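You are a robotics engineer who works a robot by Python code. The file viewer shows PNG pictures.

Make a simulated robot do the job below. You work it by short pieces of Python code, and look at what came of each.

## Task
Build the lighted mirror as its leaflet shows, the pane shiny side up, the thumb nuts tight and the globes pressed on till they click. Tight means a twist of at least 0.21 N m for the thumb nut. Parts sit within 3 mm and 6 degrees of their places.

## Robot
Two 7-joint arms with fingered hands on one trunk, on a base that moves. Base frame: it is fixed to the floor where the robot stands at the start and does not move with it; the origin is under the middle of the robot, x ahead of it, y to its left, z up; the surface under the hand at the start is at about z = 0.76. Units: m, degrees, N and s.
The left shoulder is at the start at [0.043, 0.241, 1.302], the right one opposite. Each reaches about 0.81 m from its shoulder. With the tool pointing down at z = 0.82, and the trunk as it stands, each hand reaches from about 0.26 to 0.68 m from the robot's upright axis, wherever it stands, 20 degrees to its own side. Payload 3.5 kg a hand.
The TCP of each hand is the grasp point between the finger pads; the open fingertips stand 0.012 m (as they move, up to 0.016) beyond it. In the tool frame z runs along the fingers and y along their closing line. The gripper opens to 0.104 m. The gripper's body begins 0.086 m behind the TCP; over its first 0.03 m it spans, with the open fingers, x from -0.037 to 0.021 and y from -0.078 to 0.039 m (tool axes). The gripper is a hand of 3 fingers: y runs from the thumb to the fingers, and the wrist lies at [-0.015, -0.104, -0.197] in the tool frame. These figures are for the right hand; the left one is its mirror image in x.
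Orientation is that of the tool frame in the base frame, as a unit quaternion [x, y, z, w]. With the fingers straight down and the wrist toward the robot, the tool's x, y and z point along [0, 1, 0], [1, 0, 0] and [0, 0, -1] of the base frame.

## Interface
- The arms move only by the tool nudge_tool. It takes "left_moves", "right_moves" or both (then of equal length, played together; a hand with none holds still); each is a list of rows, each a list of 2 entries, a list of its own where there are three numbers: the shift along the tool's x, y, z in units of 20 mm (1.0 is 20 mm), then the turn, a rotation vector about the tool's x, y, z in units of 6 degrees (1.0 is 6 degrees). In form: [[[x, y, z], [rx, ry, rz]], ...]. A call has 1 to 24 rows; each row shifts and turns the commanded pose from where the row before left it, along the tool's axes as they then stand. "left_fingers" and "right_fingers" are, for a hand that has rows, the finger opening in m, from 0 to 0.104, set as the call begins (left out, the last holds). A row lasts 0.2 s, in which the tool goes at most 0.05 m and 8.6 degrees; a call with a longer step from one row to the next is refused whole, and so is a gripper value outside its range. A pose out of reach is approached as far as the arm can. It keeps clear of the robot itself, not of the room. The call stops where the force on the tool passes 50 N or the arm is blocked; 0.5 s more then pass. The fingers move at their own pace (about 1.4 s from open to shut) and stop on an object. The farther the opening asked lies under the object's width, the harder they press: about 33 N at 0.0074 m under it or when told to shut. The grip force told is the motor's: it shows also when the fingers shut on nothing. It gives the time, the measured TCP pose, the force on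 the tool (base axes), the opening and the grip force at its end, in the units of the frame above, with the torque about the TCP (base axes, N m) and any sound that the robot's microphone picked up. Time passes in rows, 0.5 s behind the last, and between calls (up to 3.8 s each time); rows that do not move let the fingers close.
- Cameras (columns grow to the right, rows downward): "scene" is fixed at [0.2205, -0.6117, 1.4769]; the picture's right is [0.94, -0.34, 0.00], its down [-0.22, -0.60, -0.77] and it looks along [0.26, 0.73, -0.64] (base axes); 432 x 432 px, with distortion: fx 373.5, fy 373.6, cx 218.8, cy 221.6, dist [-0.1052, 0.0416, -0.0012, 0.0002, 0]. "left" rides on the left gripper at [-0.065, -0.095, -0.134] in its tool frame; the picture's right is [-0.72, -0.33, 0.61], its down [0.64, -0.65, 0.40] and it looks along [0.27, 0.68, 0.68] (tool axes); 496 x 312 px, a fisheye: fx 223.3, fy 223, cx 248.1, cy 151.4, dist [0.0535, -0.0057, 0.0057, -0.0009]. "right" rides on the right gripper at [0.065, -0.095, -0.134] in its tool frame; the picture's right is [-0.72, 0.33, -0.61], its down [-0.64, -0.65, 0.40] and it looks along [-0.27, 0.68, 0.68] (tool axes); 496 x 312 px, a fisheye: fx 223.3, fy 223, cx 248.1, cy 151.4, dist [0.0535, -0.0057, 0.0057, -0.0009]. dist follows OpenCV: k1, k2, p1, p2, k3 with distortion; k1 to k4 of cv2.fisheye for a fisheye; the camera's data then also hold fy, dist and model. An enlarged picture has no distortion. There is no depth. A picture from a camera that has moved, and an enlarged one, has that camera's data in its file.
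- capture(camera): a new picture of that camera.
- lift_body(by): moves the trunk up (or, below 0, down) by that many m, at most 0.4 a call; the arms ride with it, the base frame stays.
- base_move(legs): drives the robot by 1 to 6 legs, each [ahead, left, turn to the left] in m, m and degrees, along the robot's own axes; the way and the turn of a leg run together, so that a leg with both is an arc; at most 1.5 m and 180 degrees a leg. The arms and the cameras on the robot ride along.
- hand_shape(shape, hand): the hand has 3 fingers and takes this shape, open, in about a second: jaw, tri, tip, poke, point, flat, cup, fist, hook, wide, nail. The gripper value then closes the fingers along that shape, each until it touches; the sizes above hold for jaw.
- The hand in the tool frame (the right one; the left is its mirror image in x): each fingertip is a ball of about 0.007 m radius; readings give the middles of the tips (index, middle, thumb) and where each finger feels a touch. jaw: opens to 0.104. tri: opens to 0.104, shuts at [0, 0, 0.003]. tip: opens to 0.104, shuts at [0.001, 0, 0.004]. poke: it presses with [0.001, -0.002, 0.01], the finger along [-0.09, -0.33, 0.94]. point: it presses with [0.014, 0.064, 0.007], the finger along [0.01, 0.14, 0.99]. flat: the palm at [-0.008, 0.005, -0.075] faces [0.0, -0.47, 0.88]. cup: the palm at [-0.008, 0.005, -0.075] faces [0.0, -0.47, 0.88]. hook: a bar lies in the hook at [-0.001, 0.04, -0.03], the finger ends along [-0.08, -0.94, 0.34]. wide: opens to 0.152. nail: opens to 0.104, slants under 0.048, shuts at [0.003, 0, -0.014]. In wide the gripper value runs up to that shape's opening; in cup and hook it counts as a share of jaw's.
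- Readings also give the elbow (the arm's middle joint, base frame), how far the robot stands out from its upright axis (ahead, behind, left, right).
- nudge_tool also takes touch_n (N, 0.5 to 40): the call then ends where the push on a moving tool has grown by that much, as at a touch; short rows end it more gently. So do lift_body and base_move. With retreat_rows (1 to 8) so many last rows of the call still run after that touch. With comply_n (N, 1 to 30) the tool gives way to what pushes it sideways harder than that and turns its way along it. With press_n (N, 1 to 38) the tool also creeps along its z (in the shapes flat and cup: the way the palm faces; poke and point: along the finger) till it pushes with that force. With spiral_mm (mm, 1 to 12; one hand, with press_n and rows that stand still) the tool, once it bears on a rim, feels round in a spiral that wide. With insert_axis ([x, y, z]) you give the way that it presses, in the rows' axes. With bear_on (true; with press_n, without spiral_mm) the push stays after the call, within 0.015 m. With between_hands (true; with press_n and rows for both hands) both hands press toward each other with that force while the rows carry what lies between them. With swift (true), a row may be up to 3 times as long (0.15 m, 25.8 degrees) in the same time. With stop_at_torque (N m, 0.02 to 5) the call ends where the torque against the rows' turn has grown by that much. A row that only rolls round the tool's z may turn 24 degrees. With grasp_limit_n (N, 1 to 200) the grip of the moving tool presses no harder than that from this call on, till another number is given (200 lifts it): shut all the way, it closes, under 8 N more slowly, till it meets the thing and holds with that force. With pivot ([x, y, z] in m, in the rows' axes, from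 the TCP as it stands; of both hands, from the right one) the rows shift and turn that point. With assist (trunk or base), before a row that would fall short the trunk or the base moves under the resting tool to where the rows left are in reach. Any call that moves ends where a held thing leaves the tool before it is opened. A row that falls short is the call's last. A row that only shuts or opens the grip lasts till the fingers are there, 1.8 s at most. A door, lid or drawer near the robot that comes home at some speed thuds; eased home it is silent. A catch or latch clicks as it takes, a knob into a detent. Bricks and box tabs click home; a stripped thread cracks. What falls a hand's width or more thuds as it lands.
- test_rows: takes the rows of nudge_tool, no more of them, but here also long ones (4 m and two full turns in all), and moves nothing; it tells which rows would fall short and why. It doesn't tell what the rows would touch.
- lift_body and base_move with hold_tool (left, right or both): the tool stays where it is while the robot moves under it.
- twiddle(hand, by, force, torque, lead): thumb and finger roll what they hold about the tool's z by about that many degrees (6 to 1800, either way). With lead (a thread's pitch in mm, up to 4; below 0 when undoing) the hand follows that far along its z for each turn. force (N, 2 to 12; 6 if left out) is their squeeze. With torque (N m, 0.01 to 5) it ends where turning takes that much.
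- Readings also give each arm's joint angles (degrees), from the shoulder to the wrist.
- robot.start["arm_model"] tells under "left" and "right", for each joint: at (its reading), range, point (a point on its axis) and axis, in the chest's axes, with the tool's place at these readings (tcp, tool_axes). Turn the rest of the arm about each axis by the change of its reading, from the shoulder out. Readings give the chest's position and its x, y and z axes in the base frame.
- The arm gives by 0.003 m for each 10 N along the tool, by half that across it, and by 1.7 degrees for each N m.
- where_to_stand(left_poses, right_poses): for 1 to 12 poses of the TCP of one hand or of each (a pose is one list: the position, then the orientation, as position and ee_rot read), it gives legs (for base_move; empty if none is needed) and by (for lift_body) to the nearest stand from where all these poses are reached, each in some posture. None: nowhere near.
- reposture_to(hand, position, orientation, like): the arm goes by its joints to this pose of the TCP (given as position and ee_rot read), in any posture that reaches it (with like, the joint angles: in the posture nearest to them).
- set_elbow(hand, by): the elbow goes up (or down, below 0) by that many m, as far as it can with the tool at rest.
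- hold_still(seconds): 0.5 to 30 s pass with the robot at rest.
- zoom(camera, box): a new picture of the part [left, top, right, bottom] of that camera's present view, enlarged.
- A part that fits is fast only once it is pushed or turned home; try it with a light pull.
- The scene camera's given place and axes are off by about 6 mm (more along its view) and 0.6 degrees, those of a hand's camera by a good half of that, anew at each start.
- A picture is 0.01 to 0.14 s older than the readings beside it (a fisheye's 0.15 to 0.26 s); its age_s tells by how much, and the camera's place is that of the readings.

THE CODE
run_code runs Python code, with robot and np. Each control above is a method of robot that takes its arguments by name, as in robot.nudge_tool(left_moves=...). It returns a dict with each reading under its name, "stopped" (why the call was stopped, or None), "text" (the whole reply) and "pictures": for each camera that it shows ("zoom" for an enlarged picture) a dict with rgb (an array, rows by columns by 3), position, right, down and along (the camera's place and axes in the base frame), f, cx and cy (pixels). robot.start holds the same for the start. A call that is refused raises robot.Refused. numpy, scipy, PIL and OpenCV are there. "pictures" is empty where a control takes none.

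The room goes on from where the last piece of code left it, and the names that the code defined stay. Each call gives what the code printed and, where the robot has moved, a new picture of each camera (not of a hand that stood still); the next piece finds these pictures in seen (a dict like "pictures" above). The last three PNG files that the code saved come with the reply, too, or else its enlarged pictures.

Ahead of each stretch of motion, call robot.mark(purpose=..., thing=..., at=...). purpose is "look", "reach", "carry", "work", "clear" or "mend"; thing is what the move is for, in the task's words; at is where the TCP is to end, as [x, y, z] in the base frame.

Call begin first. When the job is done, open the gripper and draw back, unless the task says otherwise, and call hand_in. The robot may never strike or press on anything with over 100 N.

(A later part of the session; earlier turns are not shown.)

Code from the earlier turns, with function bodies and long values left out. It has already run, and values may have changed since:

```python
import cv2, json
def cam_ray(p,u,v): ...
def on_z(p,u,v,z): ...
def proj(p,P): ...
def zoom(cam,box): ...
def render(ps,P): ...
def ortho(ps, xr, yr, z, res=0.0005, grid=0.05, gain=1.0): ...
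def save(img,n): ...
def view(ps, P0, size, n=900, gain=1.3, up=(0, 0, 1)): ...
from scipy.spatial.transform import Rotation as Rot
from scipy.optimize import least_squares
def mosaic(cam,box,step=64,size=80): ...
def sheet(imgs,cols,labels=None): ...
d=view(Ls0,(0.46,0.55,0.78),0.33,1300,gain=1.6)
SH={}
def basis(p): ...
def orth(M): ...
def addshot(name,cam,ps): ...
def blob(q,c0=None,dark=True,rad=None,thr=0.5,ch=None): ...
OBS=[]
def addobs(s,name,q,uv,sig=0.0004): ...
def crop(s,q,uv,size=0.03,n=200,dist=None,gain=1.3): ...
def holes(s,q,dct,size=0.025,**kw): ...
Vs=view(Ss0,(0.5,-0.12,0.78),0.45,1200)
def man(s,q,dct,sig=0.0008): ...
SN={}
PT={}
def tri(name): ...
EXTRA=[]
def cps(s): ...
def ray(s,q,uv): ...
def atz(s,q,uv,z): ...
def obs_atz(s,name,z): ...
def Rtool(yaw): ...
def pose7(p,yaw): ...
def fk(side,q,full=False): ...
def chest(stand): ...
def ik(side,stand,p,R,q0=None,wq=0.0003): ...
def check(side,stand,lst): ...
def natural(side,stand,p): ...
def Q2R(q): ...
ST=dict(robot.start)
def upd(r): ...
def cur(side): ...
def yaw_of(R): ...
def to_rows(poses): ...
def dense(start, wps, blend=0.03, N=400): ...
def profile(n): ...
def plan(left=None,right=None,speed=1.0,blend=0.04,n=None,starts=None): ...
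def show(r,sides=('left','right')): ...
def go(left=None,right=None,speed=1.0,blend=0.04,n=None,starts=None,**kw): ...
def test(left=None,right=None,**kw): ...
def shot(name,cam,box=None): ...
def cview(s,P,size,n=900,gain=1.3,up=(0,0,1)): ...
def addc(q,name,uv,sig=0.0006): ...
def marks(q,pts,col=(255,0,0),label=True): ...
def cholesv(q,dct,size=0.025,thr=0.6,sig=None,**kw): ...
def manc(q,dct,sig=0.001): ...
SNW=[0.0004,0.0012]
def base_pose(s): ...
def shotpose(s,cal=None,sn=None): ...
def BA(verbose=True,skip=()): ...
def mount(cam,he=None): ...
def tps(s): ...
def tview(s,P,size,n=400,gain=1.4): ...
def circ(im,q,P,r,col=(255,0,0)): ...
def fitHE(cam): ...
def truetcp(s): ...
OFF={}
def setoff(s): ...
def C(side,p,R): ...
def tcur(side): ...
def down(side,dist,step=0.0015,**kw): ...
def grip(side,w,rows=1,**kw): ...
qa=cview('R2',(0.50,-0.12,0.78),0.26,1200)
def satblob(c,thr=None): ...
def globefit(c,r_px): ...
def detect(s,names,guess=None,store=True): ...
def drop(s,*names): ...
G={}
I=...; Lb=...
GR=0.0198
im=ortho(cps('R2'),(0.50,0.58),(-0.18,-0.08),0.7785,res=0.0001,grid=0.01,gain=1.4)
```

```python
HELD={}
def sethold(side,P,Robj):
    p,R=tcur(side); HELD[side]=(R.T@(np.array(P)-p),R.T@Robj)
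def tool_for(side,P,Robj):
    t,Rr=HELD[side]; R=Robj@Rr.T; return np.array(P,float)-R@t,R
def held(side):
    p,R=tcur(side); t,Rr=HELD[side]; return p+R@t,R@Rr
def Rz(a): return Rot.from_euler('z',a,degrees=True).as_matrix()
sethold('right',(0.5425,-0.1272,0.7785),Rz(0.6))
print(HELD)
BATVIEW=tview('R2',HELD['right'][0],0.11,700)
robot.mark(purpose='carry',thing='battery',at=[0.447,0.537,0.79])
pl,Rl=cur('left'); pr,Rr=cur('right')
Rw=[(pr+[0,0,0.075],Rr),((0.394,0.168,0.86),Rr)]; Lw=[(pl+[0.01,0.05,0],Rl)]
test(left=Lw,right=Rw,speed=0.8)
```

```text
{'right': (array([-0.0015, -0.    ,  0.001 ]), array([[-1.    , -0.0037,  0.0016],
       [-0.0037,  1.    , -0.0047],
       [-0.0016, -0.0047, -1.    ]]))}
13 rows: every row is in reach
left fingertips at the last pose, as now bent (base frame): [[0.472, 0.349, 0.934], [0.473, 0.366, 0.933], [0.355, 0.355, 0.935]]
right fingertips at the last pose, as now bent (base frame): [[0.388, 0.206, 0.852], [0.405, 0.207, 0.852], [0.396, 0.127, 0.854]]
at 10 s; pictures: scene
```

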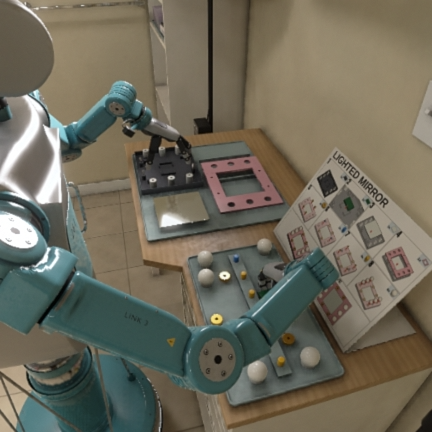

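```python
r=go(left=Lw,right=Rw,speed=0.8)
if r['stopped'] is None and ST['right_grip_width']>0.06:
    r=upd(robot.base_move(legs=[[0.024,0.401,-4.6]])); show(r); print(ST['robot x, y, heading'],ST['chest position'])
```

```text
t 12.8 stopped: None
  left [0.4147 0.3557 0.9365] yaw -0.0 tilt 0.11 F [0.4, 0.3, -0.4] M [0.0, 0.01, -0.02] w 0.1039 g 0.1 q [8.3, 49.1, 13.9, 136.3, 46.9, -93.7, 26.0]
  right [0.3955 0.168  0.8589] yaw 90.8 tilt 0.32 F [-0.4, 0.4, -1.0] M [-0.03, -0.02, -0.02] w 0.065 g 16.0 q [62.4, -3.7, -69.1, 84.2, 59.7, -69.8, -15.9]
  | right_touch: [[0.0055, 0.0337, 0.0042], [-0.0113, 0.0348, 0.0035], [-0.0002, -0.0358, 0.0034]]
  | left joints allow a turn about the tool's z of: [220.0, -40.0]
  | right joints allow a turn about the tool's z of: [80.0, -50.0]
t 15.5 stopped: None
  left [0.4852 0.7124 0.9345] yaw -5.3 tilt 0.11 F [0.9, 0.5, 0.4] M [-0.01, 0.01, 0.02] w 0.1039 g 0.0 q [8.2, 49.1, 14.0, 136.3, 46.8, -93.7, 26.0]
  right [0.4506 0.5272 0.8582] yaw 85.6 tilt 0.36 F [-0.5, 0.4, -0.8] M [0.05, 0.01, 0.0] w 0.065 g 16.4 q [62.4, -3.7, -69.0, 84.3, 59.6, -69.8, -15.9]
  | right_touch: [[0.0064, 0.0342, 0.0043], [-0.0112, 0.0332, 0.0037], [-0.0001, -0.0365, 0.0028]]
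[0.0389, 0.397, -5.3] [0.0965, 0.391, 1.1739]
at 16 s; pictures: scene, right, left
```

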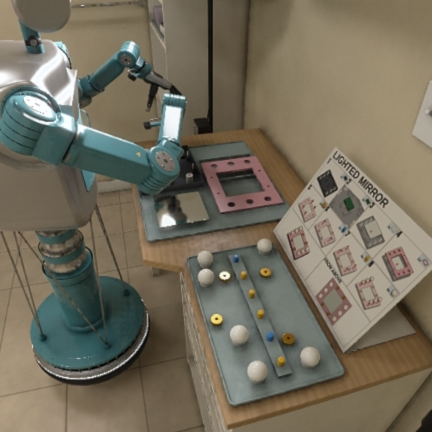

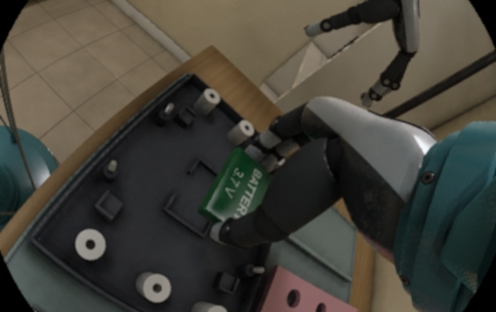

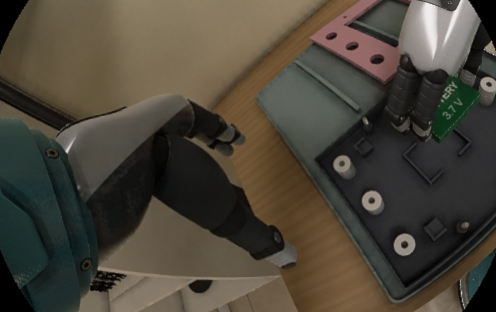

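```python
shot('R3','right',[0,30,380,312]); shot('L3','left',[290,0,496,312])
qa=cview('R3',(0.44,0.52,0.785),0.30,1300,gain=1.8); save(marks(qa,PT),'a.png')
qb=cview('L3',(0.46,0.54,0.785),0.34,1300,gain=1.8); save(marks(qb,PT),'b.png')
q1=tview('R3',HELD['right'][0],0.11,700); save(sheet([BATVIEW['rgb'],q1['rgb']],2),'c.png')
```

```text
R3 cam in tool [ 0.0632 -0.0956 -0.1358] [-0.2681  0.6849  0.6775] [-0.718   0.3269 -0.6146]
L3 cam in tool [-0.0662 -0.0949 -0.1349] [0.2706 0.6823 0.6792] [-0.7191 -0.3258  0.6138]
at 16 s; pictures: a.png, b.png, c.png
```

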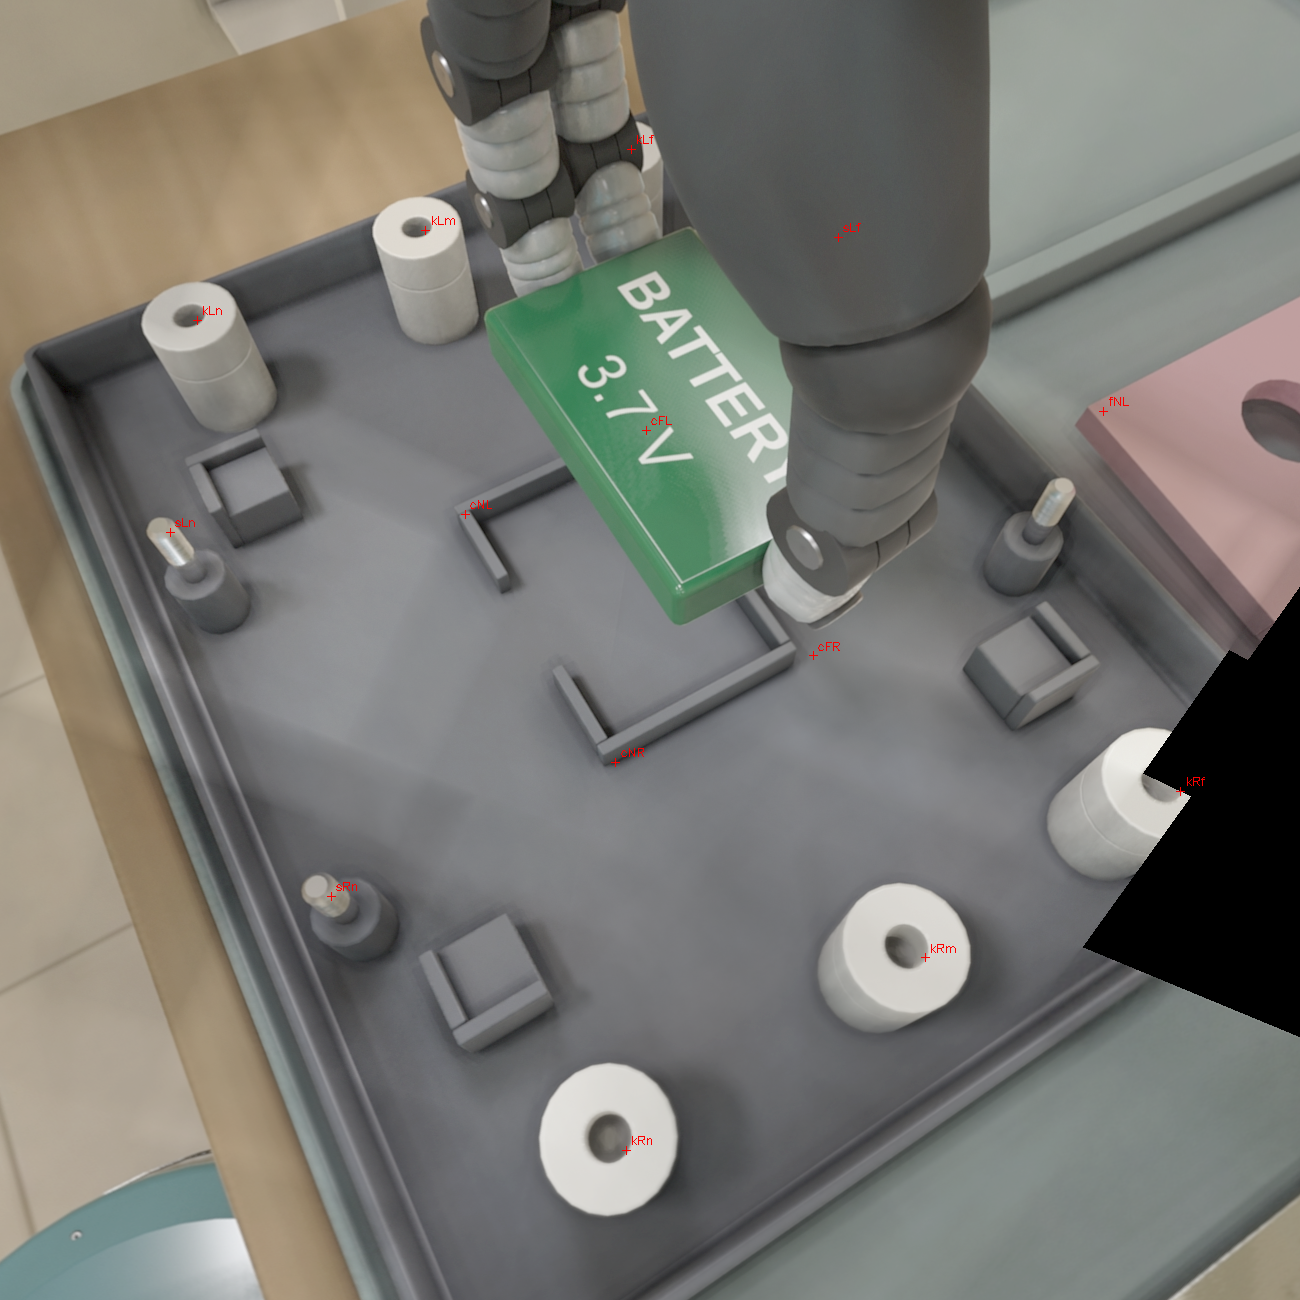

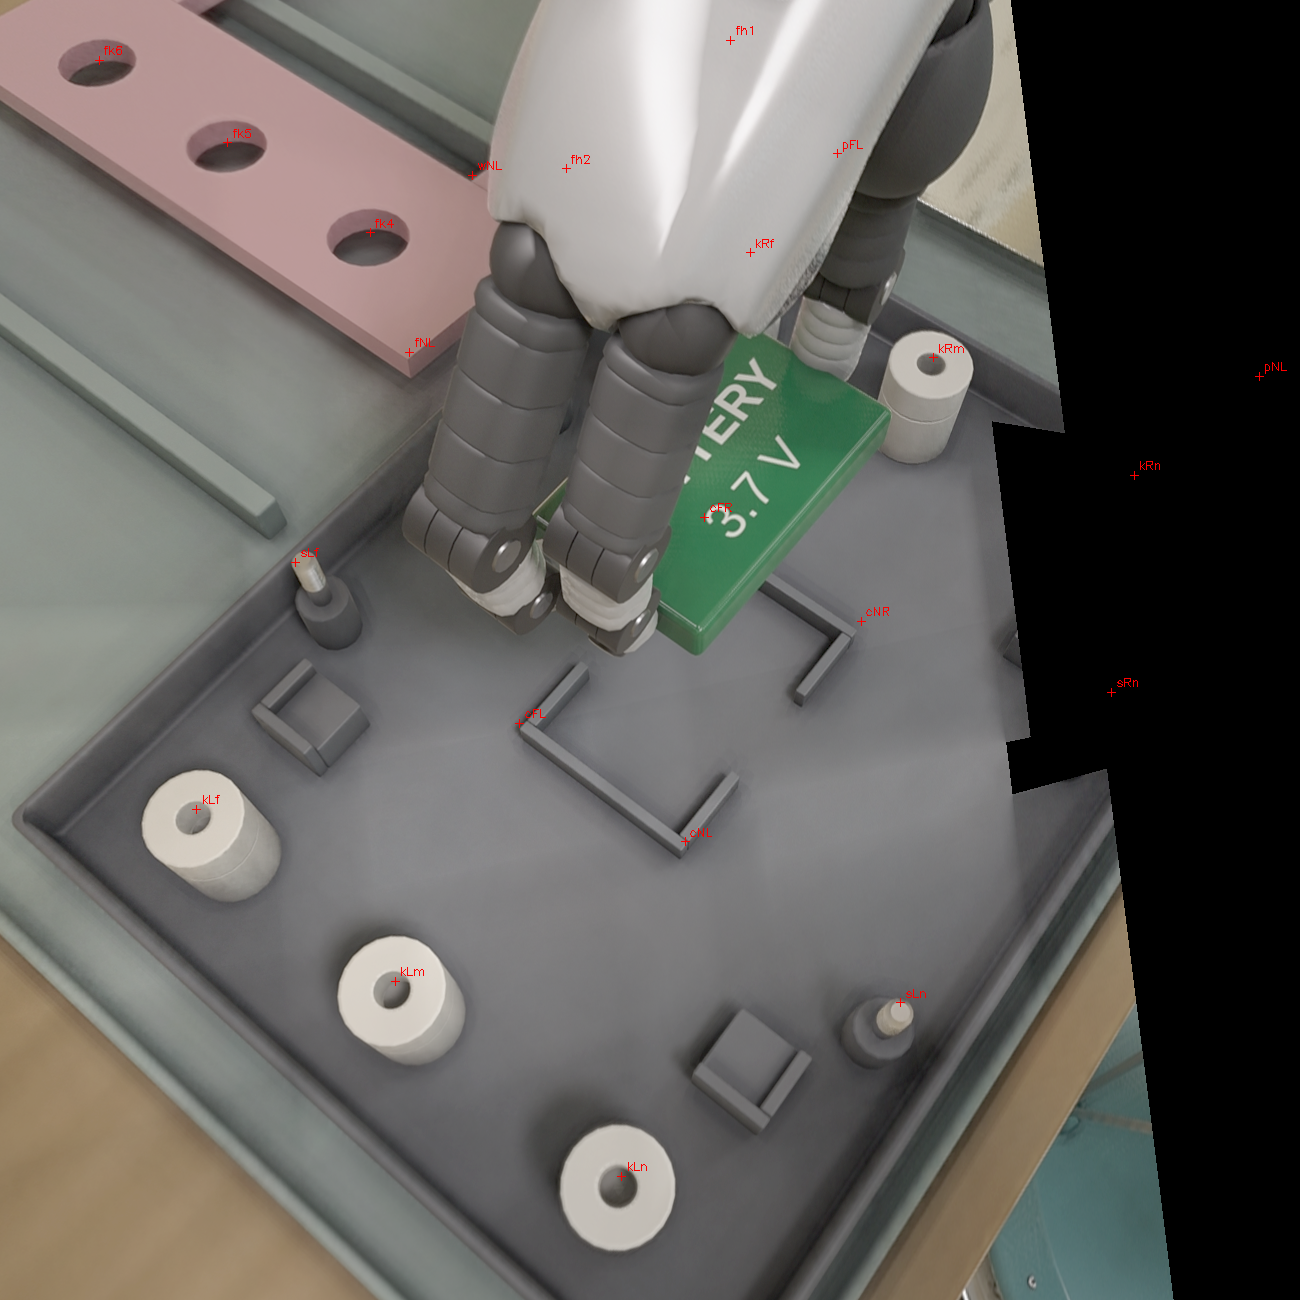

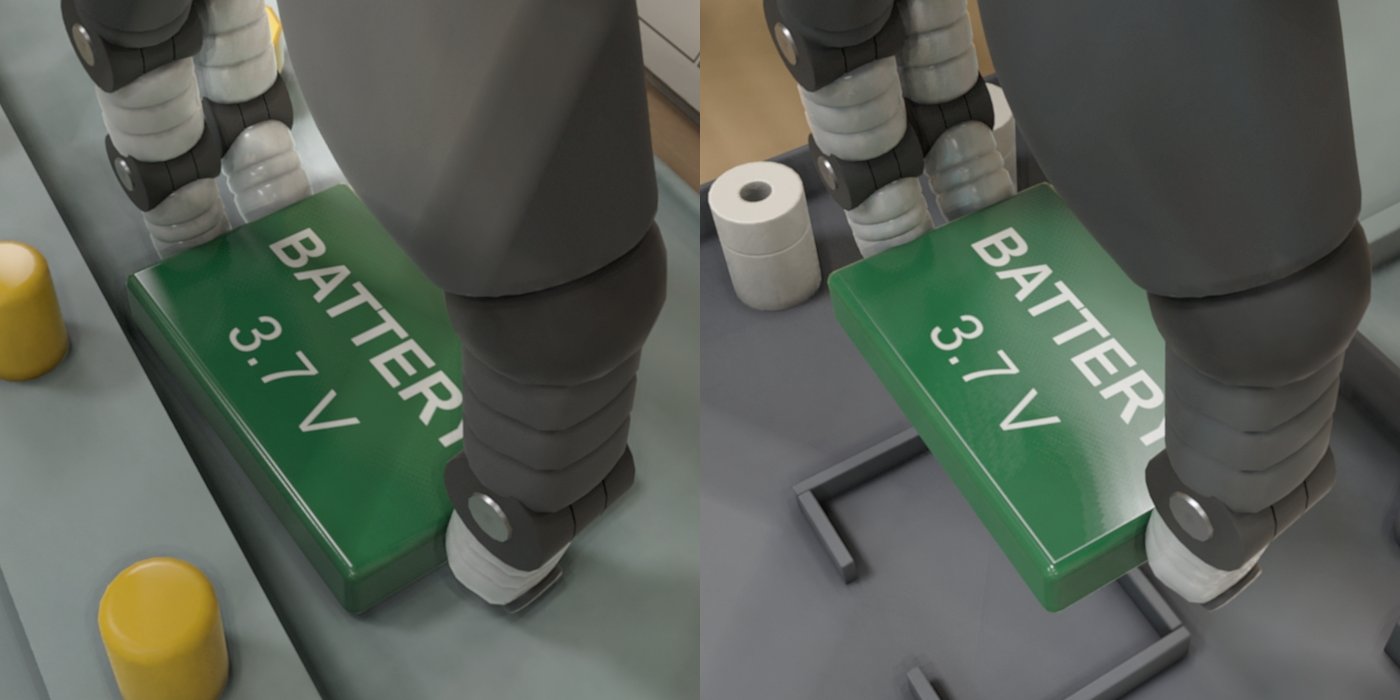

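```python
shot('L3','left',[290,0,496,312]) if False else None
SH['L3']['ps']+= [zoom('left',[416,y,496,y+80]) for y in (30,95,160,225)]
SNW[:]=[0.002,0.005]
I,Lb=cholesv(qa,{'kLn':(188,316),'kLm':(417,227),'kRn':(608,1138),'kRm':(907,946)},thr=0.65)
i,l=cholesv(qb,{'kLn':(617,1186),'kLm':(392,990),'kLf':(193,818),'kRm':(931,364)},thr=0.65); I+=i;Lb+=l
manc(qa,{'sLn':(161,527),'sRn':(317,886),'sRf':(1061,487),'cNL':(455,509),'cNR':(603,759),'cFR':(795,652),'fNL':(1091,408),'uNL':(187,461),'uNR':(464,1046),'uFR':(1098,661)},0.0012)
manc(qb,{'sLn':(900,1013),'sLf':(302,558),'cNL':(680,852),'cFL':(520,728),'cNR':(856,632),'fNL':(408,358),'fk4':(368,237),'fk5':(226,146),'fk6':(97,62),'uNL':(763,1128),'uFL':(252,712)},0.0012)
drop('S1','cNL','cFL','cNR','cFR')
man('L0',d,{'uNL':(255,533),'uFL':(809,379),'uNR':(434,1032)})
_=BA()
for n in sorted(PT):
    if n[0] in 'cksup': print(n,PT[n])
save(sheet(I,8,Lb),'a.png')
```

```text
cost 84.2 rms 0.79 bad [('R0', 'bNR', 3.0), ('L0', 'rFL', 4.0)]
  scene [ 3.43 -1.92 -4.94] [ 0.24  0.19 -0.6 ]
  left [-0.45  1.3  -1.13] [-0.23  0.01  0.04]
  right [-1.39  2.08 -3.4 ] [-0.21  0.04  0.11]
    L0 world [-1.2   0.39 -0.55] [0.02 0.16 0.07]
    L1 world [0.02 0.96 0.66] [0.07 0.07 0.03]
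    L3 world [ 0.13 -0.32 -0.  ] [0.06 0.02 0.05]
    R0 world [-0.73  1.22 -1.06] [0.03 0.06 0.06]
    R1 world [-1.07  0.17 -0.12] [ 0.04  0.12 -0.64]
    R2 world [ 1.38 -1.15 -0.16] [ 0.06 -0.09  0.09]
    R3 world [ 0.73 -1.01  0.54] [-0.15  0.01  0.04]
cFL [0.4767 0.5761 0.7812]
cFR [0.4696 0.4998 0.7821]
cNL [0.4243 0.5808 0.7812]
cNR [0.4181 0.5041 0.7816]
kLf [0.5171 0.6417 0.806 ]
kLm [0.4554 0.6466 0.8059]
kLn [0.3938 0.6516 0.8059]
kRf [0.5002 0.4286 0.8057]
kRm [0.4386 0.4341 0.8057]
kRn [0.3769 0.4389 0.8051]
pFL [0.509  0.3564 0.7832]
pFR [0.4971 0.207  0.7833]
pNL [0.36   0.3681 0.7839]
sLf [0.5378 0.578  0.8116]
sLn [0.3638 0.5921 0.8112]
sRf [0.5314 0.4893 0.8103]
sRn [0.3566 0.503  0.8109]
uFL [0.5317 0.6123 0.7904]
uNL [0.3751 0.6245 0.7906]
uNR [0.3627 0.4678 0.7913]
at 16 s; pictures: a.png
```

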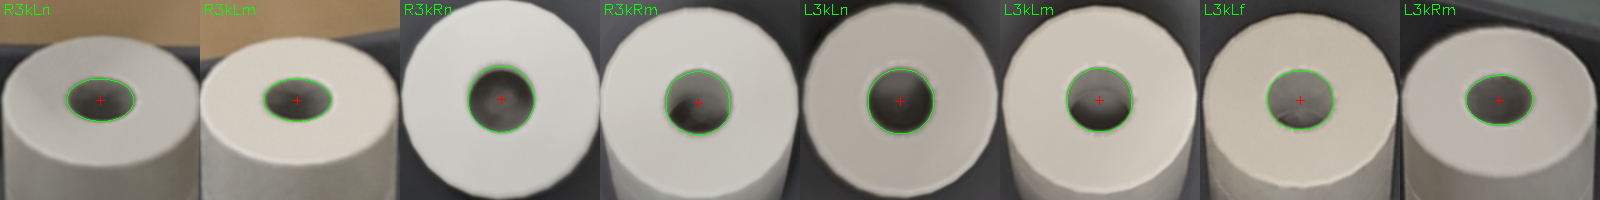

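```python
def lev(names,sg):
    def g(P,x):
        z=np.array([P[n][2] for n in names if n in P]); return (z-z.mean())/sg
    return g
KS=['kLn','kLm','kLf','kRn','kRm','kRf']; SS=['sLn','sLf','sRn','sRf']
EXTRA[:]=[lev(KS,0.0001),lev(SS,0.0002),lev(['g%d'%i for i in range(1,7)],0.0001),lev(['e%d'%i for i in range(1,7)],0.0001),lev(['n1','n2','n3','n4'],0.0002),lev(['cNL','cFL','cNR','cFR'],0.0002),lev(['pFL','pFR','pNL'],0.0002),lev(['uFL','uNL','uNR'],0.0002)]
_=BA()
def housing():
    P=np.array([PT[k] for k in KS]); c=P.mean(0); loc=np.array([[-1,1],[0,1],[1,1],[-1,-1],[0,-1],[1,-1]])*[0.0618,0.1068]
    q=P[:,:2]-c[:2]; a=np.arctan2((loc[:,0]*q[:,1]-loc[:,1]*q[:,0]).sum(),(loc*q).sum()); return c,np.degrees(a)
HC,HY=housing(); print(HC,HY)
def Hw(x,y,z): return np.array([HC[0],HC[1],0])+Rz(HY)@np.array([x,y,0])+[0,0,z]
def Hl(P): return Rz(-HY)@(np.array(P)-[HC[0],HC[1],0])
for n in sorted(PT):
    if n[0] in 'cksu': print(n,Hl(PT[n]))
def hortho(s,xr,yr,z,res=0.0002,grid=0.01,gain=1.7,W=None):
    W=W or (lambda X,Y,Z: np.array([HC[0],HC[1],0])+np.stack([X,Y,Z],-1)@Rz(HY).T)
    xs=np.arange(xr[1],xr[0],-res); ys=np.arange(yr[1],yr[0],-res); Y,X=np.meshgrid(ys,xs)
    img=render(cps(s),W(X,Y,np.full_like(X,z))); img=np.ascontiguousarray((255*(img/255.)**(1/gain)).astype(np.uint8))
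    for x in np.arange(np.ceil(xr[0]/grid-1e-6)*grid,xr[1],grid):
        r=int(round((xr[1]-x)/res)); cv2.putText(img,'%.0f'%(x*1000),(2,r+4),0,0.4,(0,255,0),1)
        for y in np.arange(np.ceil(yr[0]/grid-1e-6)*grid,yr[1],grid):
            cv2.drawMarker(img,(int(round((yr[1]-y)/res)),r),(0,255,0),0,5,1)
    for y in np.arange(np.ceil(yr[0]/grid-1e-6)*grid,yr[1],grid): cv2.putText(img,'%.0f'%(y*1000),(int(round((yr[1]-y)/res))-12,12),0,0.4,(0,255,0),1)
    return img
zc=np.mean([PT[n][2] for n in('cNL','cFL','cNR','cFR')]); zu=np.mean([PT[n][2] for n in('uFL','uNL','uNR')])
save(sheet([hortho('R3',(-0.035,0.035),(-0.045,0.045),zc,0.000125),hortho('L3',(-0.035,0.035),(-0.045,0.045),zc,0.000125)],2),'a.png')
save(sheet([hortho('R3',(-0.09,-0.055),(-0.09,-0.055),zu,0.0001),hortho('R3',(-0.09,-0.055),(0.055,0.09),zu,0.0001),hortho('R3',(0.055,0.09),(-0.09,-0.055),zu,0.0001),hortho('L3',(-0.09,-0.055),(0.055,0.09),zu,0.0001),hortho('L3',(0.055,0.09),(0.055,0.09),zu,0.0001),hortho('L1',(-0.09,-0.055),(-0.09,-0.055),zu,0.0001)],3),'b.png')
setoff('R3'); setoff('L3'); print(zc,zu,OFF['right'][0],np.degrees(Rot.from_matrix(OFF['right'][1]).as_rotvec())); P,R=held('right'); print(Hl(P),Rot.from_matrix(R).as_euler('xyz',degrees=True))
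```

```text
cost 88.5 rms 0.80 bad [('R0', 'bNR', 3.0), ('L0', 'rFL', 4.1)]
  scene [ 3.66 -2.46 -4.83] [ 0.2   0.16 -0.56]
  left [-0.48  1.35 -0.98] [-0.25  0.06  0.03]
  right [-1.52  2.03 -3.41] [-0.21  0.01  0.13]
    L0 world [-1.2   0.17 -0.6 ] [0.04 0.16 0.08]
    L1 world [0.02 0.93 0.8 ] [0.06 0.1  0.03]
    L3 world [ 0.19 -0.01 -0.12] [0.   0.07 0.04]
    R0 world [-0.69  1.17 -1.2 ] [-0.02  0.08  0.06]
    R1 world [-1.12  0.27 -0.06] [ 0.03  0.15 -0.64]
    R2 world [ 1.29 -1.14 -0.18] [ 0.08 -0.06  0.1 ]
    R3 world [ 0.68 -1.18  0.59] [-0.17  0.04  0.04]
[0.4467 0.5401 0.8054] -4.56201967496993
cFL [0.0267 0.0381 0.7809]
cFR [ 0.0261 -0.0382  0.781 ]
cNL [-0.0259  0.0386  0.7809]
cNR [-0.026  -0.0383  0.781 ]
kLf [0.0619 0.1068 0.8054]
kLm [-0.      0.1069  0.8054]
kLn [-0.0619  0.1069  0.8054]
kRf [ 0.0619 -0.1071  0.8054]
kRm [ 0.0001 -0.1067  0.8054]
kRn [-0.0619 -0.1069  0.8053]
sLf [0.0876 0.045  0.8108]
sLn [-0.0871  0.0452  0.8108]
sRf [ 0.0877 -0.0445  0.8107]
sRn [-0.0872 -0.0444  0.8108]
uFL [0.0786 0.0786 0.7901]
uNL [-0.0785  0.0784  0.7902]
uNR [-0.0784 -0.0788  0.7902]
0.7809728145173331 0.7901694950157706 [ 0.001  -0.0017  0.0015] [-0.2469  0.064   0.0259]
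[ 0.0075 -0.0141  0.8587] [-0.331   0.0551 -4.5421]
at 16 s; pictures: a.png, b.png
```

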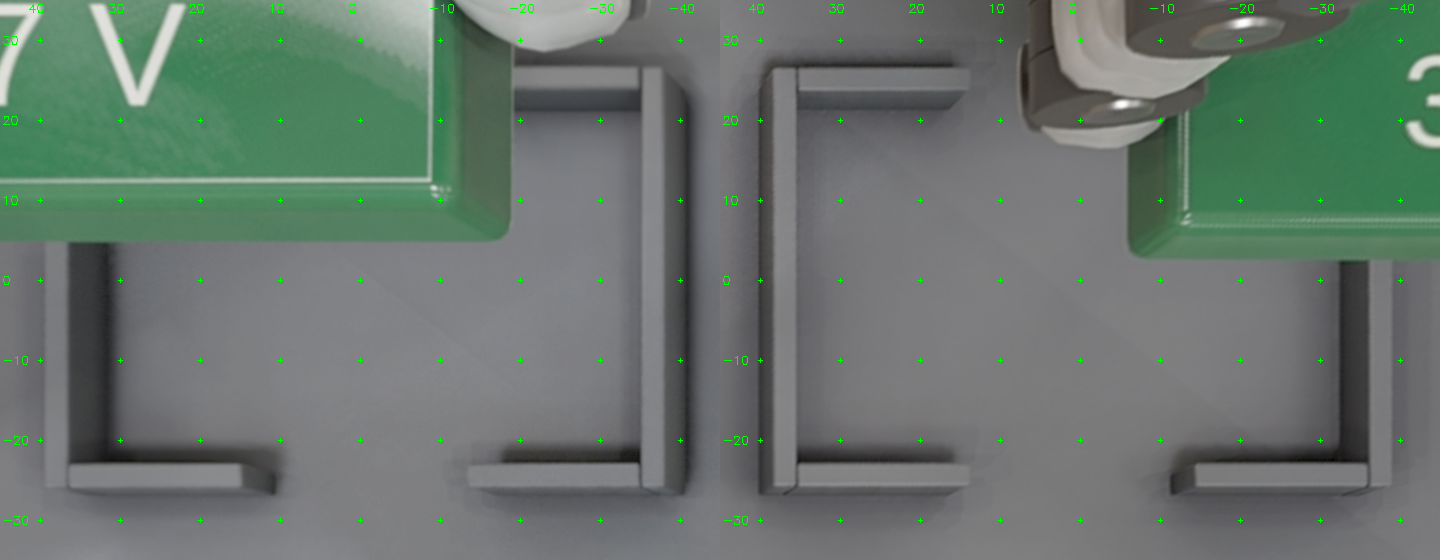

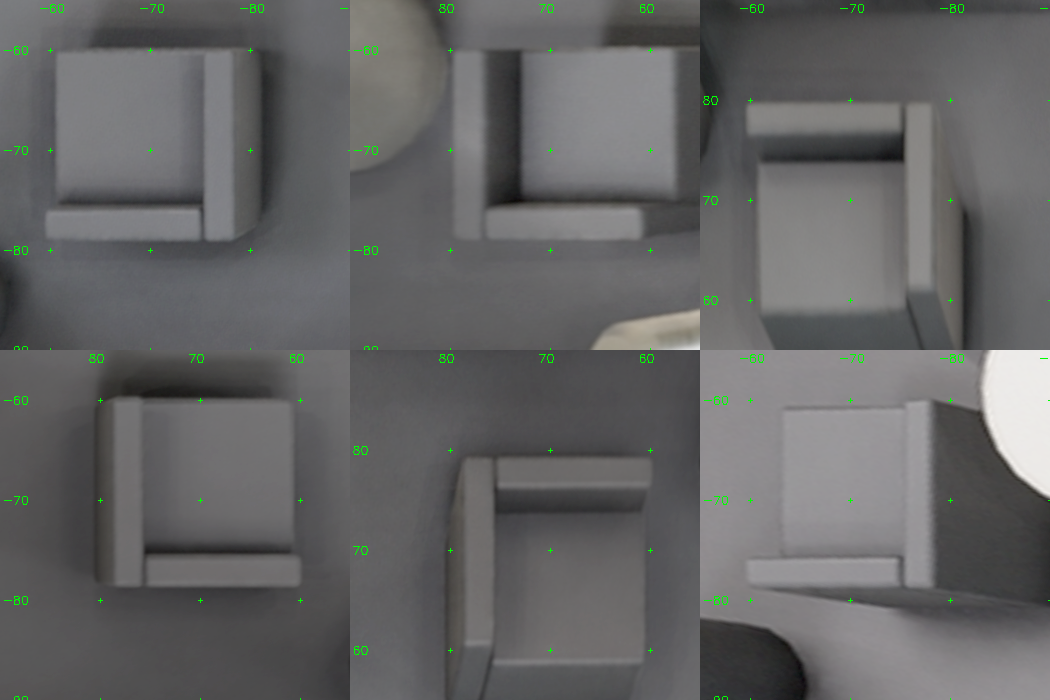

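```python
def resect(s,ign=(),verbose=True,sp=0.003,sr=0.006):
    ob=[o for o in OBS if o[0]==s and o[1] in PT and o[1] not in ign]
    if not ob: print('no landmarks'); setoff(s); return
    P=np.array([PT[o[1]] for o in ob]); rr=np.array([o[2] for o in ob]); sg=np.array([o[3] for o in ob])
    def f(x):
        o,R=shotpose(s,sn=x); q=(P-o)@R; dist=np.linalg.norm(q,axis=1); q/=dist[:,None]
        return np.concatenate([(np.cross(q,rr)/np.hypot(sg,0.00012/dist)[:,None]).ravel(),x[:3]/sp,x[3:]/sr])
    r=least_squares(f,SN.get(s,np.zeros(6)),x_scale=0.001,loss='soft_l1',f_scale=1.5); SN[s]=r.x; setoff(s)
    if verbose:
        e_=np.linalg.norm(r.fun[:3*len(ob)].reshape(-1,3),axis=1); c=SH[s]['cam']
        print(s,'resid',{o[1]:round(float(v),1) for o,v in zip(ob,e_)},'true-reading mm',OFF[c][0]*1000,'deg',np.degrees(Rot.from_matrix(OFF[c][1]).as_rotvec()))
def inview(s,P,m=6):
    o,R=shotpose(s); p=dict(SH[s]['full']); p['position']=o; p['right'],p['down'],p['along']=R[:,0],R[:,1],R[:,2]
    u,v=proj(p,P); h,w=p['rgb'].shape[:2]; return m<u<w-m and m<v<h-m
def det_hole(s,k,rh,bright=None):
    P=PT[k]; c=cview(s,P,0.025,200); uv,h=blob(c,thr=0.62); t=np.linalg.norm(P-c['position'])
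    ok=False
    if len(h)>=5:
        ce=abs(c['along'][2]); area=cv2.contourArea(h); exp=np.pi*(rh*8000)**2*ce
        hw=h[:,0,0].max()-h[:,0,0].min()
        ok=0.75<area/exp<1.3 and 0.85<hw/(2*rh*8000)<1.17
    return ok,c,uv,h,max(0.0003,0.00015/t)
def locate(s,names,show_=None):
    for it in range(2):
        I=[];Lb=[]
        for k in names:
            if not inview(s,PT[k]): continue
            if k[0]=='k' or k[:2]=='fh':
                ok,c,uv,h,sg=det_hole(s,k,0.0041 if k[0]=='k' else 0.0039)
                if ok: addc(c,k,uv,sg)
                else: drop(s,k)
                im=c['rgb'].copy(); cv2.polylines(im,[h],True,(0,255,0) if ok else (255,0,0),1); I.append(im); Lb.append(k)
            else:
                i,l=detect(s,[k]); I+=i; Lb+=l
        resect(s,verbose=it==1)
    if show_ and I: save(sheet(I,8,Lb),show_)
def look(name,cam,names,show_=None,box=None):
    shot(name,cam,box); locate(name,names,show_); return name
def wire(im,q,pts,col=(255,0,0),closed=True):
    uv=proj(q,np.array(pts)); cv2.polylines(im,[np.int32(np.round(uv*16))],closed,col,1,cv2.LINE_AA,4)
def rect(P,R,a,b,dz=0): return [np.array(P)+R@np.array([sx*a/2,sy*b/2,dz]) for sx,sy in((1,1),(1,-1),(-1,-1),(-1,1))]
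p_,R_=tool_for('right',Hw(0.0003,0.0001,0.796),Rz(HY))
r=go(right=[C('right',p_+[0,0,0.025],R_),C('right',p_,R_)],speed=0.5)
look('R4','right',KS,'a.png'); look('L4','left',KS,None,[290,0,496,312])
P,R=held('right'); print('battery',Hl(P),Rot.from_matrix(R).as_euler('xyz',degrees=True))
ims=[]
for s in('R4','L4'):
    q=cview(s,Hw(0,0,0.785),0.12,750,gain=1.8); im=q['rgb'].copy(); wire(im,q,rect(P,R,0.0435,0.0684)); wire(im,q,rect(P,R,0.0435,0.0684,-0.0105),(255,255,0)); wire(im,q,rect(Hw(0.0003,0.0001,0.7815),Rz(HY),0.0465,0.0714),(0,255,255)); ims.append(im)
save(sheet(ims,2),'b.png')
```

```text
t 16.8 stopped: None
  right [0.4446 0.541  0.797 ] yaw 85.8 tilt 0.11 F [-0.3, 0.0, -1.3] M [0.04, 0.03, 0.02] w 0.065 g 16.5 q [65.9, -3.8, -83.9, 76.7, 65.0, -53.7, -15.1]
  | right_touch: [[0.0061, 0.0342, 0.0041], [-0.0106, 0.0343, 0.0039], [0.0001, -0.0354, 0.003]]
  | right joints allow a turn about the tool's z of: [80.0, -50.0]
R4 cam in tool [ 0.0643 -0.0951 -0.1366] [-0.2709  0.6827  0.6787] [-0.7186  0.3257 -0.6144]
R4 resid {'kLn': 0.1, 'kRn': 0.1} true-reading mm [ 1.6638 -0.974   1.0919] deg [-0.2592 -0.0723 -0.0024]
L4 cam in tool [-0.0663 -0.0949 -0.1347] [0.271  0.6825 0.6788] [-0.7187 -0.3256  0.6143]
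L4 resid {'kLn': 0.0, 'kLm': 0.1, 'kLf': 0.1, 'kRm': 0.0} true-reading mm [ 1.4775 -1.4923  1.9575] deg [0.107  0.1705 0.1621]
battery [ 0.001  -0.0001  0.7971] [ 0.1303 -0.1768 -4.4556]
at 17 s; pictures: scene, right, a.png, b.png
```

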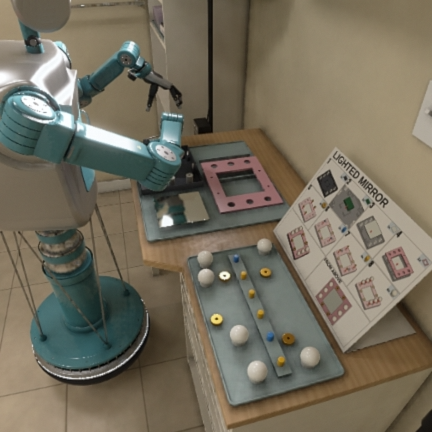

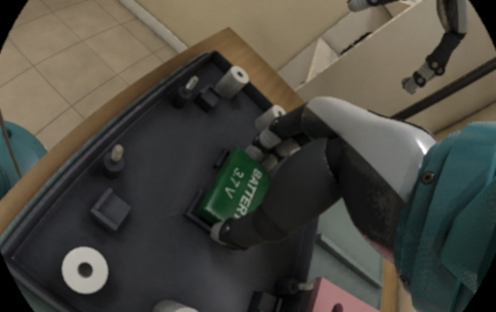

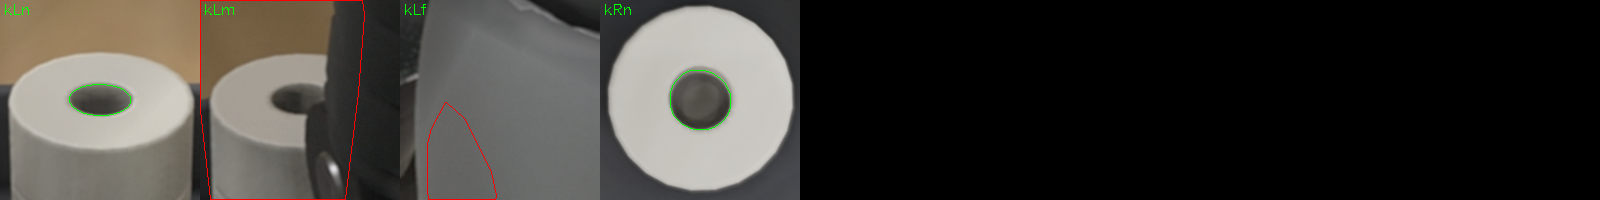

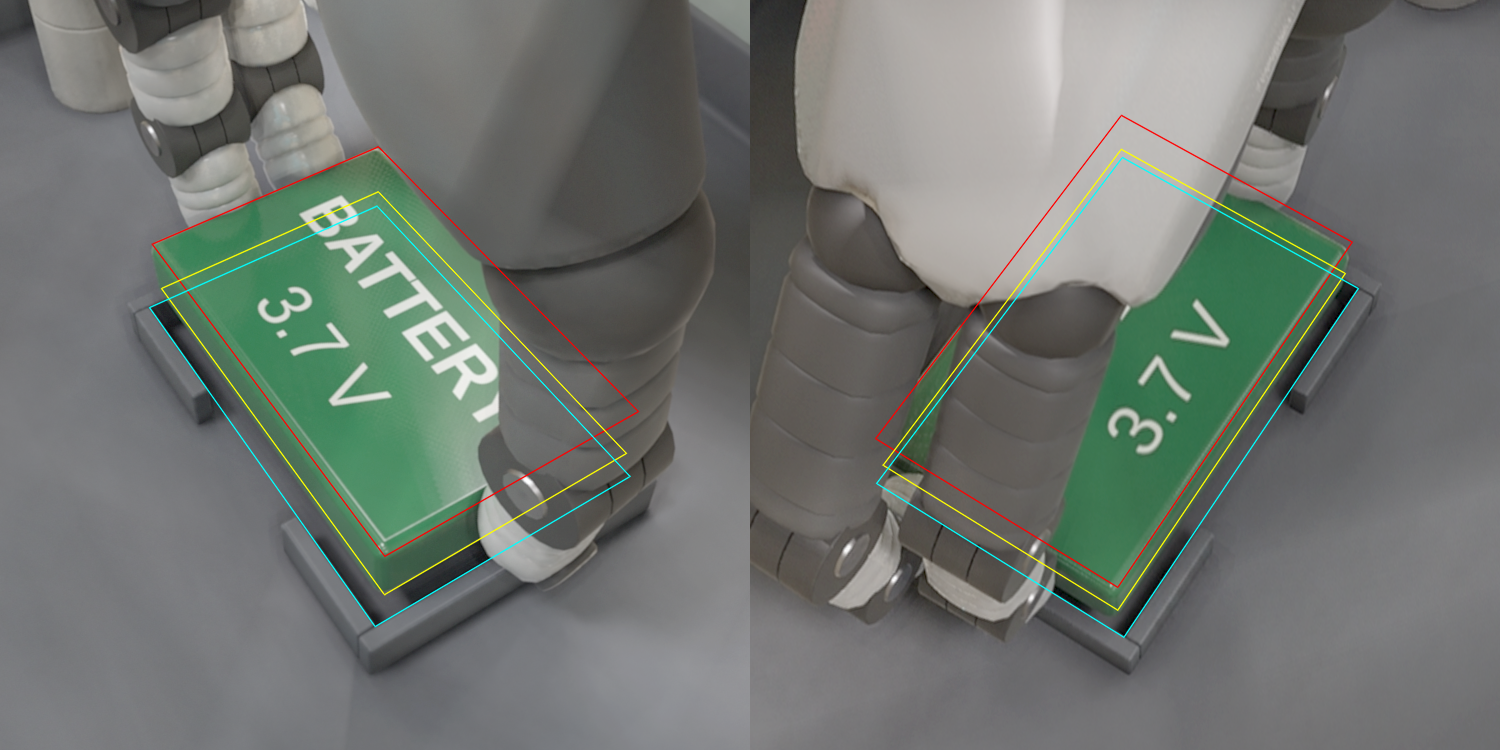

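```python
def slide(side,dw,step=0.0015,**kw):
    dw=np.array(dw,float); n=int(np.ceil(np.linalg.norm(dw)/step-1e-6)); R=cur(side)[1]; v=R.T@dw/n/0.02
    r=upd(robot.nudge_tool(**{side+'_moves':[[list(map(float,v)),[0,0,0]]]*n},**kw)); show(r,[side]); return r
r=slide('right',[-0.001,0.0002,-0.013],0.0012,touch_n=2.5)
P,R=held('right'); print('battery',Hl(P))
```

```text
t 18.2 stopped: stopped in row 4 (right hand): the force on the tool changed by as much as was asked; the commanded pose now lies on the row's line, as far along as the tool got
  right [0.4437 0.5428 0.7945] yaw 85.8 tilt 0.23 F [-0.1, 0.7, 1.5] M [0.06, 0.0, 0.01] w 0.0651 g 16.5 q [68.0, -3.9, -87.2, 76.1, 67.3, -50.8, -14.1]
  | right_touch: [[0.0058, 0.0341, 0.0044], [-0.011, 0.0336, 0.0046], [-0.0002, -0.0355, 0.0034]]
  | right joints allow a turn about the tool's z of: [90.0, -40.0]
  | stopped in row 4 (right hand): the force on the tool changed by as much as was asked; the commanded pose now lies on the row's line, as far along as the tool got
battery [0.     0.0016 0.7946]
at 18 s; pictures: scene
```

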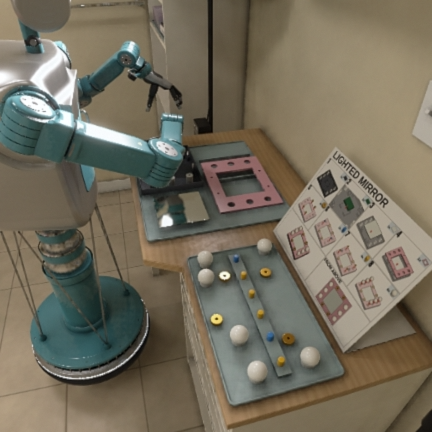

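```python
def batcheck(rn,ln):
    look(rn,'right',KS); look(ln,'left',KS,None,[290,0,496,312])
    P,R=held('right'); print('battery',Hl(P),Rot.from_matrix(R).as_euler('xyz',degrees=True))
    ims=[]
    for s in(rn,ln):
        q=cview(s,Hw(0,0,0.785),0.12,750,gain=1.8); im=q['rgb'].copy(); wire(im,q,rect(P,R,0.0435,0.0684)); wire(im,q,rect(P,R,0.0435,0.0684,-0.0105),(255,255,0)); wire(im,q,rect(Hw(0.0003,0.0001,0.7815),Rz(HY),0.0465,0.0714),(0,255,255)); ims.append(im)
    save(sheet(ims,2),'b.png')
batcheck('R5','L5')
```

```text
R5 cam in tool [ 0.0627 -0.0955 -0.1363] [-0.2693  0.6833  0.6787] [-0.7193  0.3259 -0.6135]
R5 resid {'kLn': 0.1, 'kRn': 0.1} true-reading mm [ 2.0751 -1.7149  0.536 ] deg [-0.2347  0.0481 -0.0359]
L5 cam in tool [-0.0662 -0.0949 -0.1348] [0.2708 0.6824 0.679 ] [-0.7189 -0.3257  0.6141]
L5 resid {'kLn': 0.0, 'kLm': 0.1, 'kLf': 0.1, 'kRm': 0.1} true-reading mm [ 1.2199 -1.4831  1.6242] deg [0.0788 0.208  0.1585]
battery [0.0005 0.0009 0.794 ] [ 0.2599 -0.0503 -4.4896]
at 18 s; pictures: b.png
```

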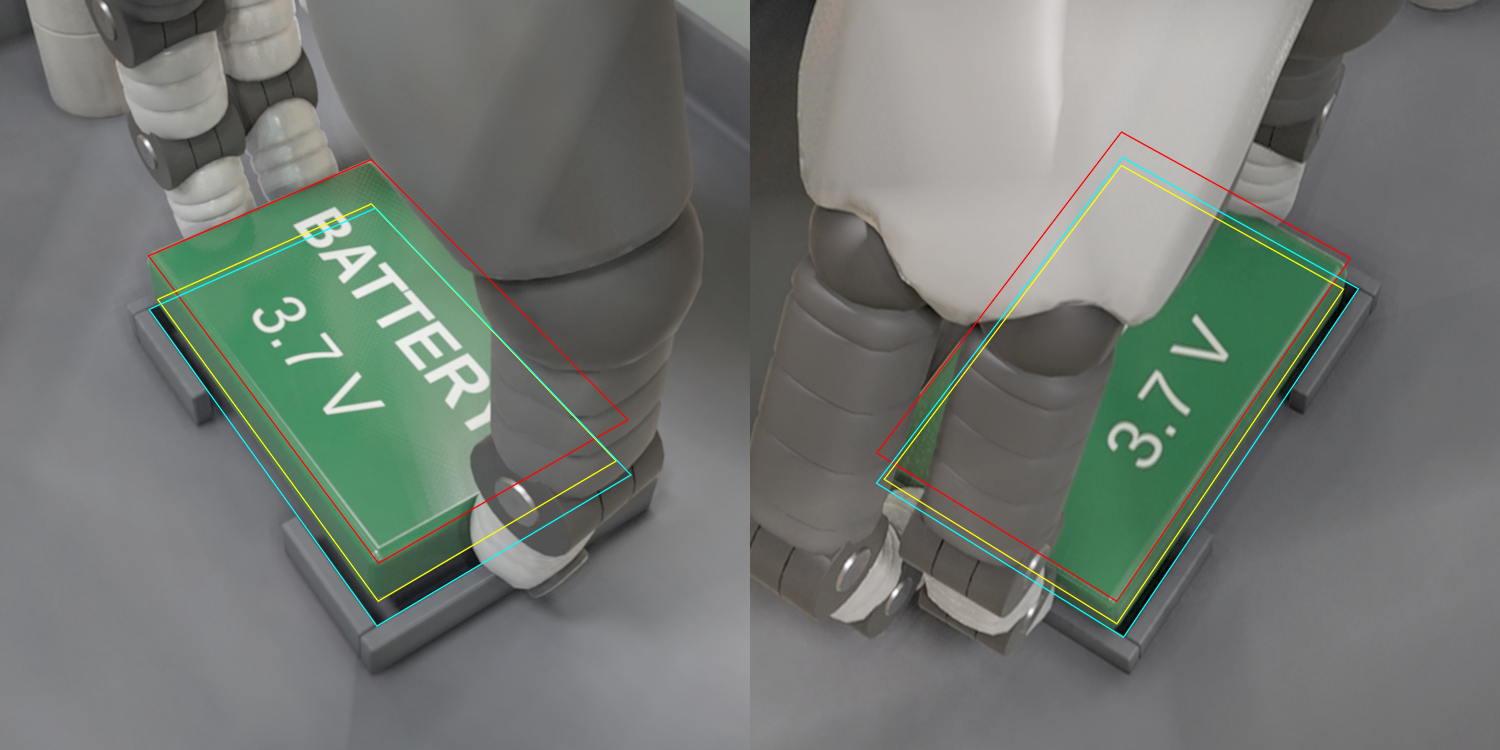

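```python
r=slide('right',[-0.0002,-0.0012,-0.005],0.001,touch_n=4)
batcheck('R6','L6')
```

```text
t 19.6 stopped: stopped in row 4 (right hand): the force on the tool changed by as much as was asked; the commanded pose now lies on the row's line, as far along as the tool got
  right [0.4447 0.5423 0.7938] yaw 85.6 tilt 0.62 F [-0.2, 0.0, 1.9] M [0.07, 0.0, -0.05] w 0.0645 g 16.1 q [67.7, -3.5, -87.1, 76.6, 66.9, -50.5, -13.9]
  | right_touch: [[0.0064, 0.0336, 0.0045], [-0.0113, 0.0348, 0.0043], [0.0004, -0.0359, 0.0033]]
  | right joints allow a turn about the tool's z of: [90.0, -40.0]
  | stopped in row 4 (right hand): the force on the tool changed by as much as was asked; the commanded pose now lies on the row's line, as far along as the tool got
R6 cam in tool [ 0.0641 -0.0954 -0.1357] [-0.2674  0.6843  0.6784] [-0.7203  0.3257 -0.6124]
R6 resid {'kLn': 0.1, 'kRn': 0.1} true-reading mm [ 0.5212 -1.5251  0.5848] deg [-0.1376  0.1534  0.0211]
L6 cam in tool [-0.0662 -0.0949 -0.1348] [0.2709 0.6824 0.6789] [-0.7188 -0.3257  0.6142]
L6 resid {'kLn': 0.5, 'kLm': 0.4, 'kLf': 1.3, 'kRm': 4.6, 'kRf': 29.2} true-reading mm [ 0.0204 -0.5272  0.9317] deg [-0.301  -0.2852  0.2969]
battery [-0.0001  0.0006  0.7934] [ 0.7014 -0.1525 -4.5483]
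at 20 s; pictures: scene, b.png
```

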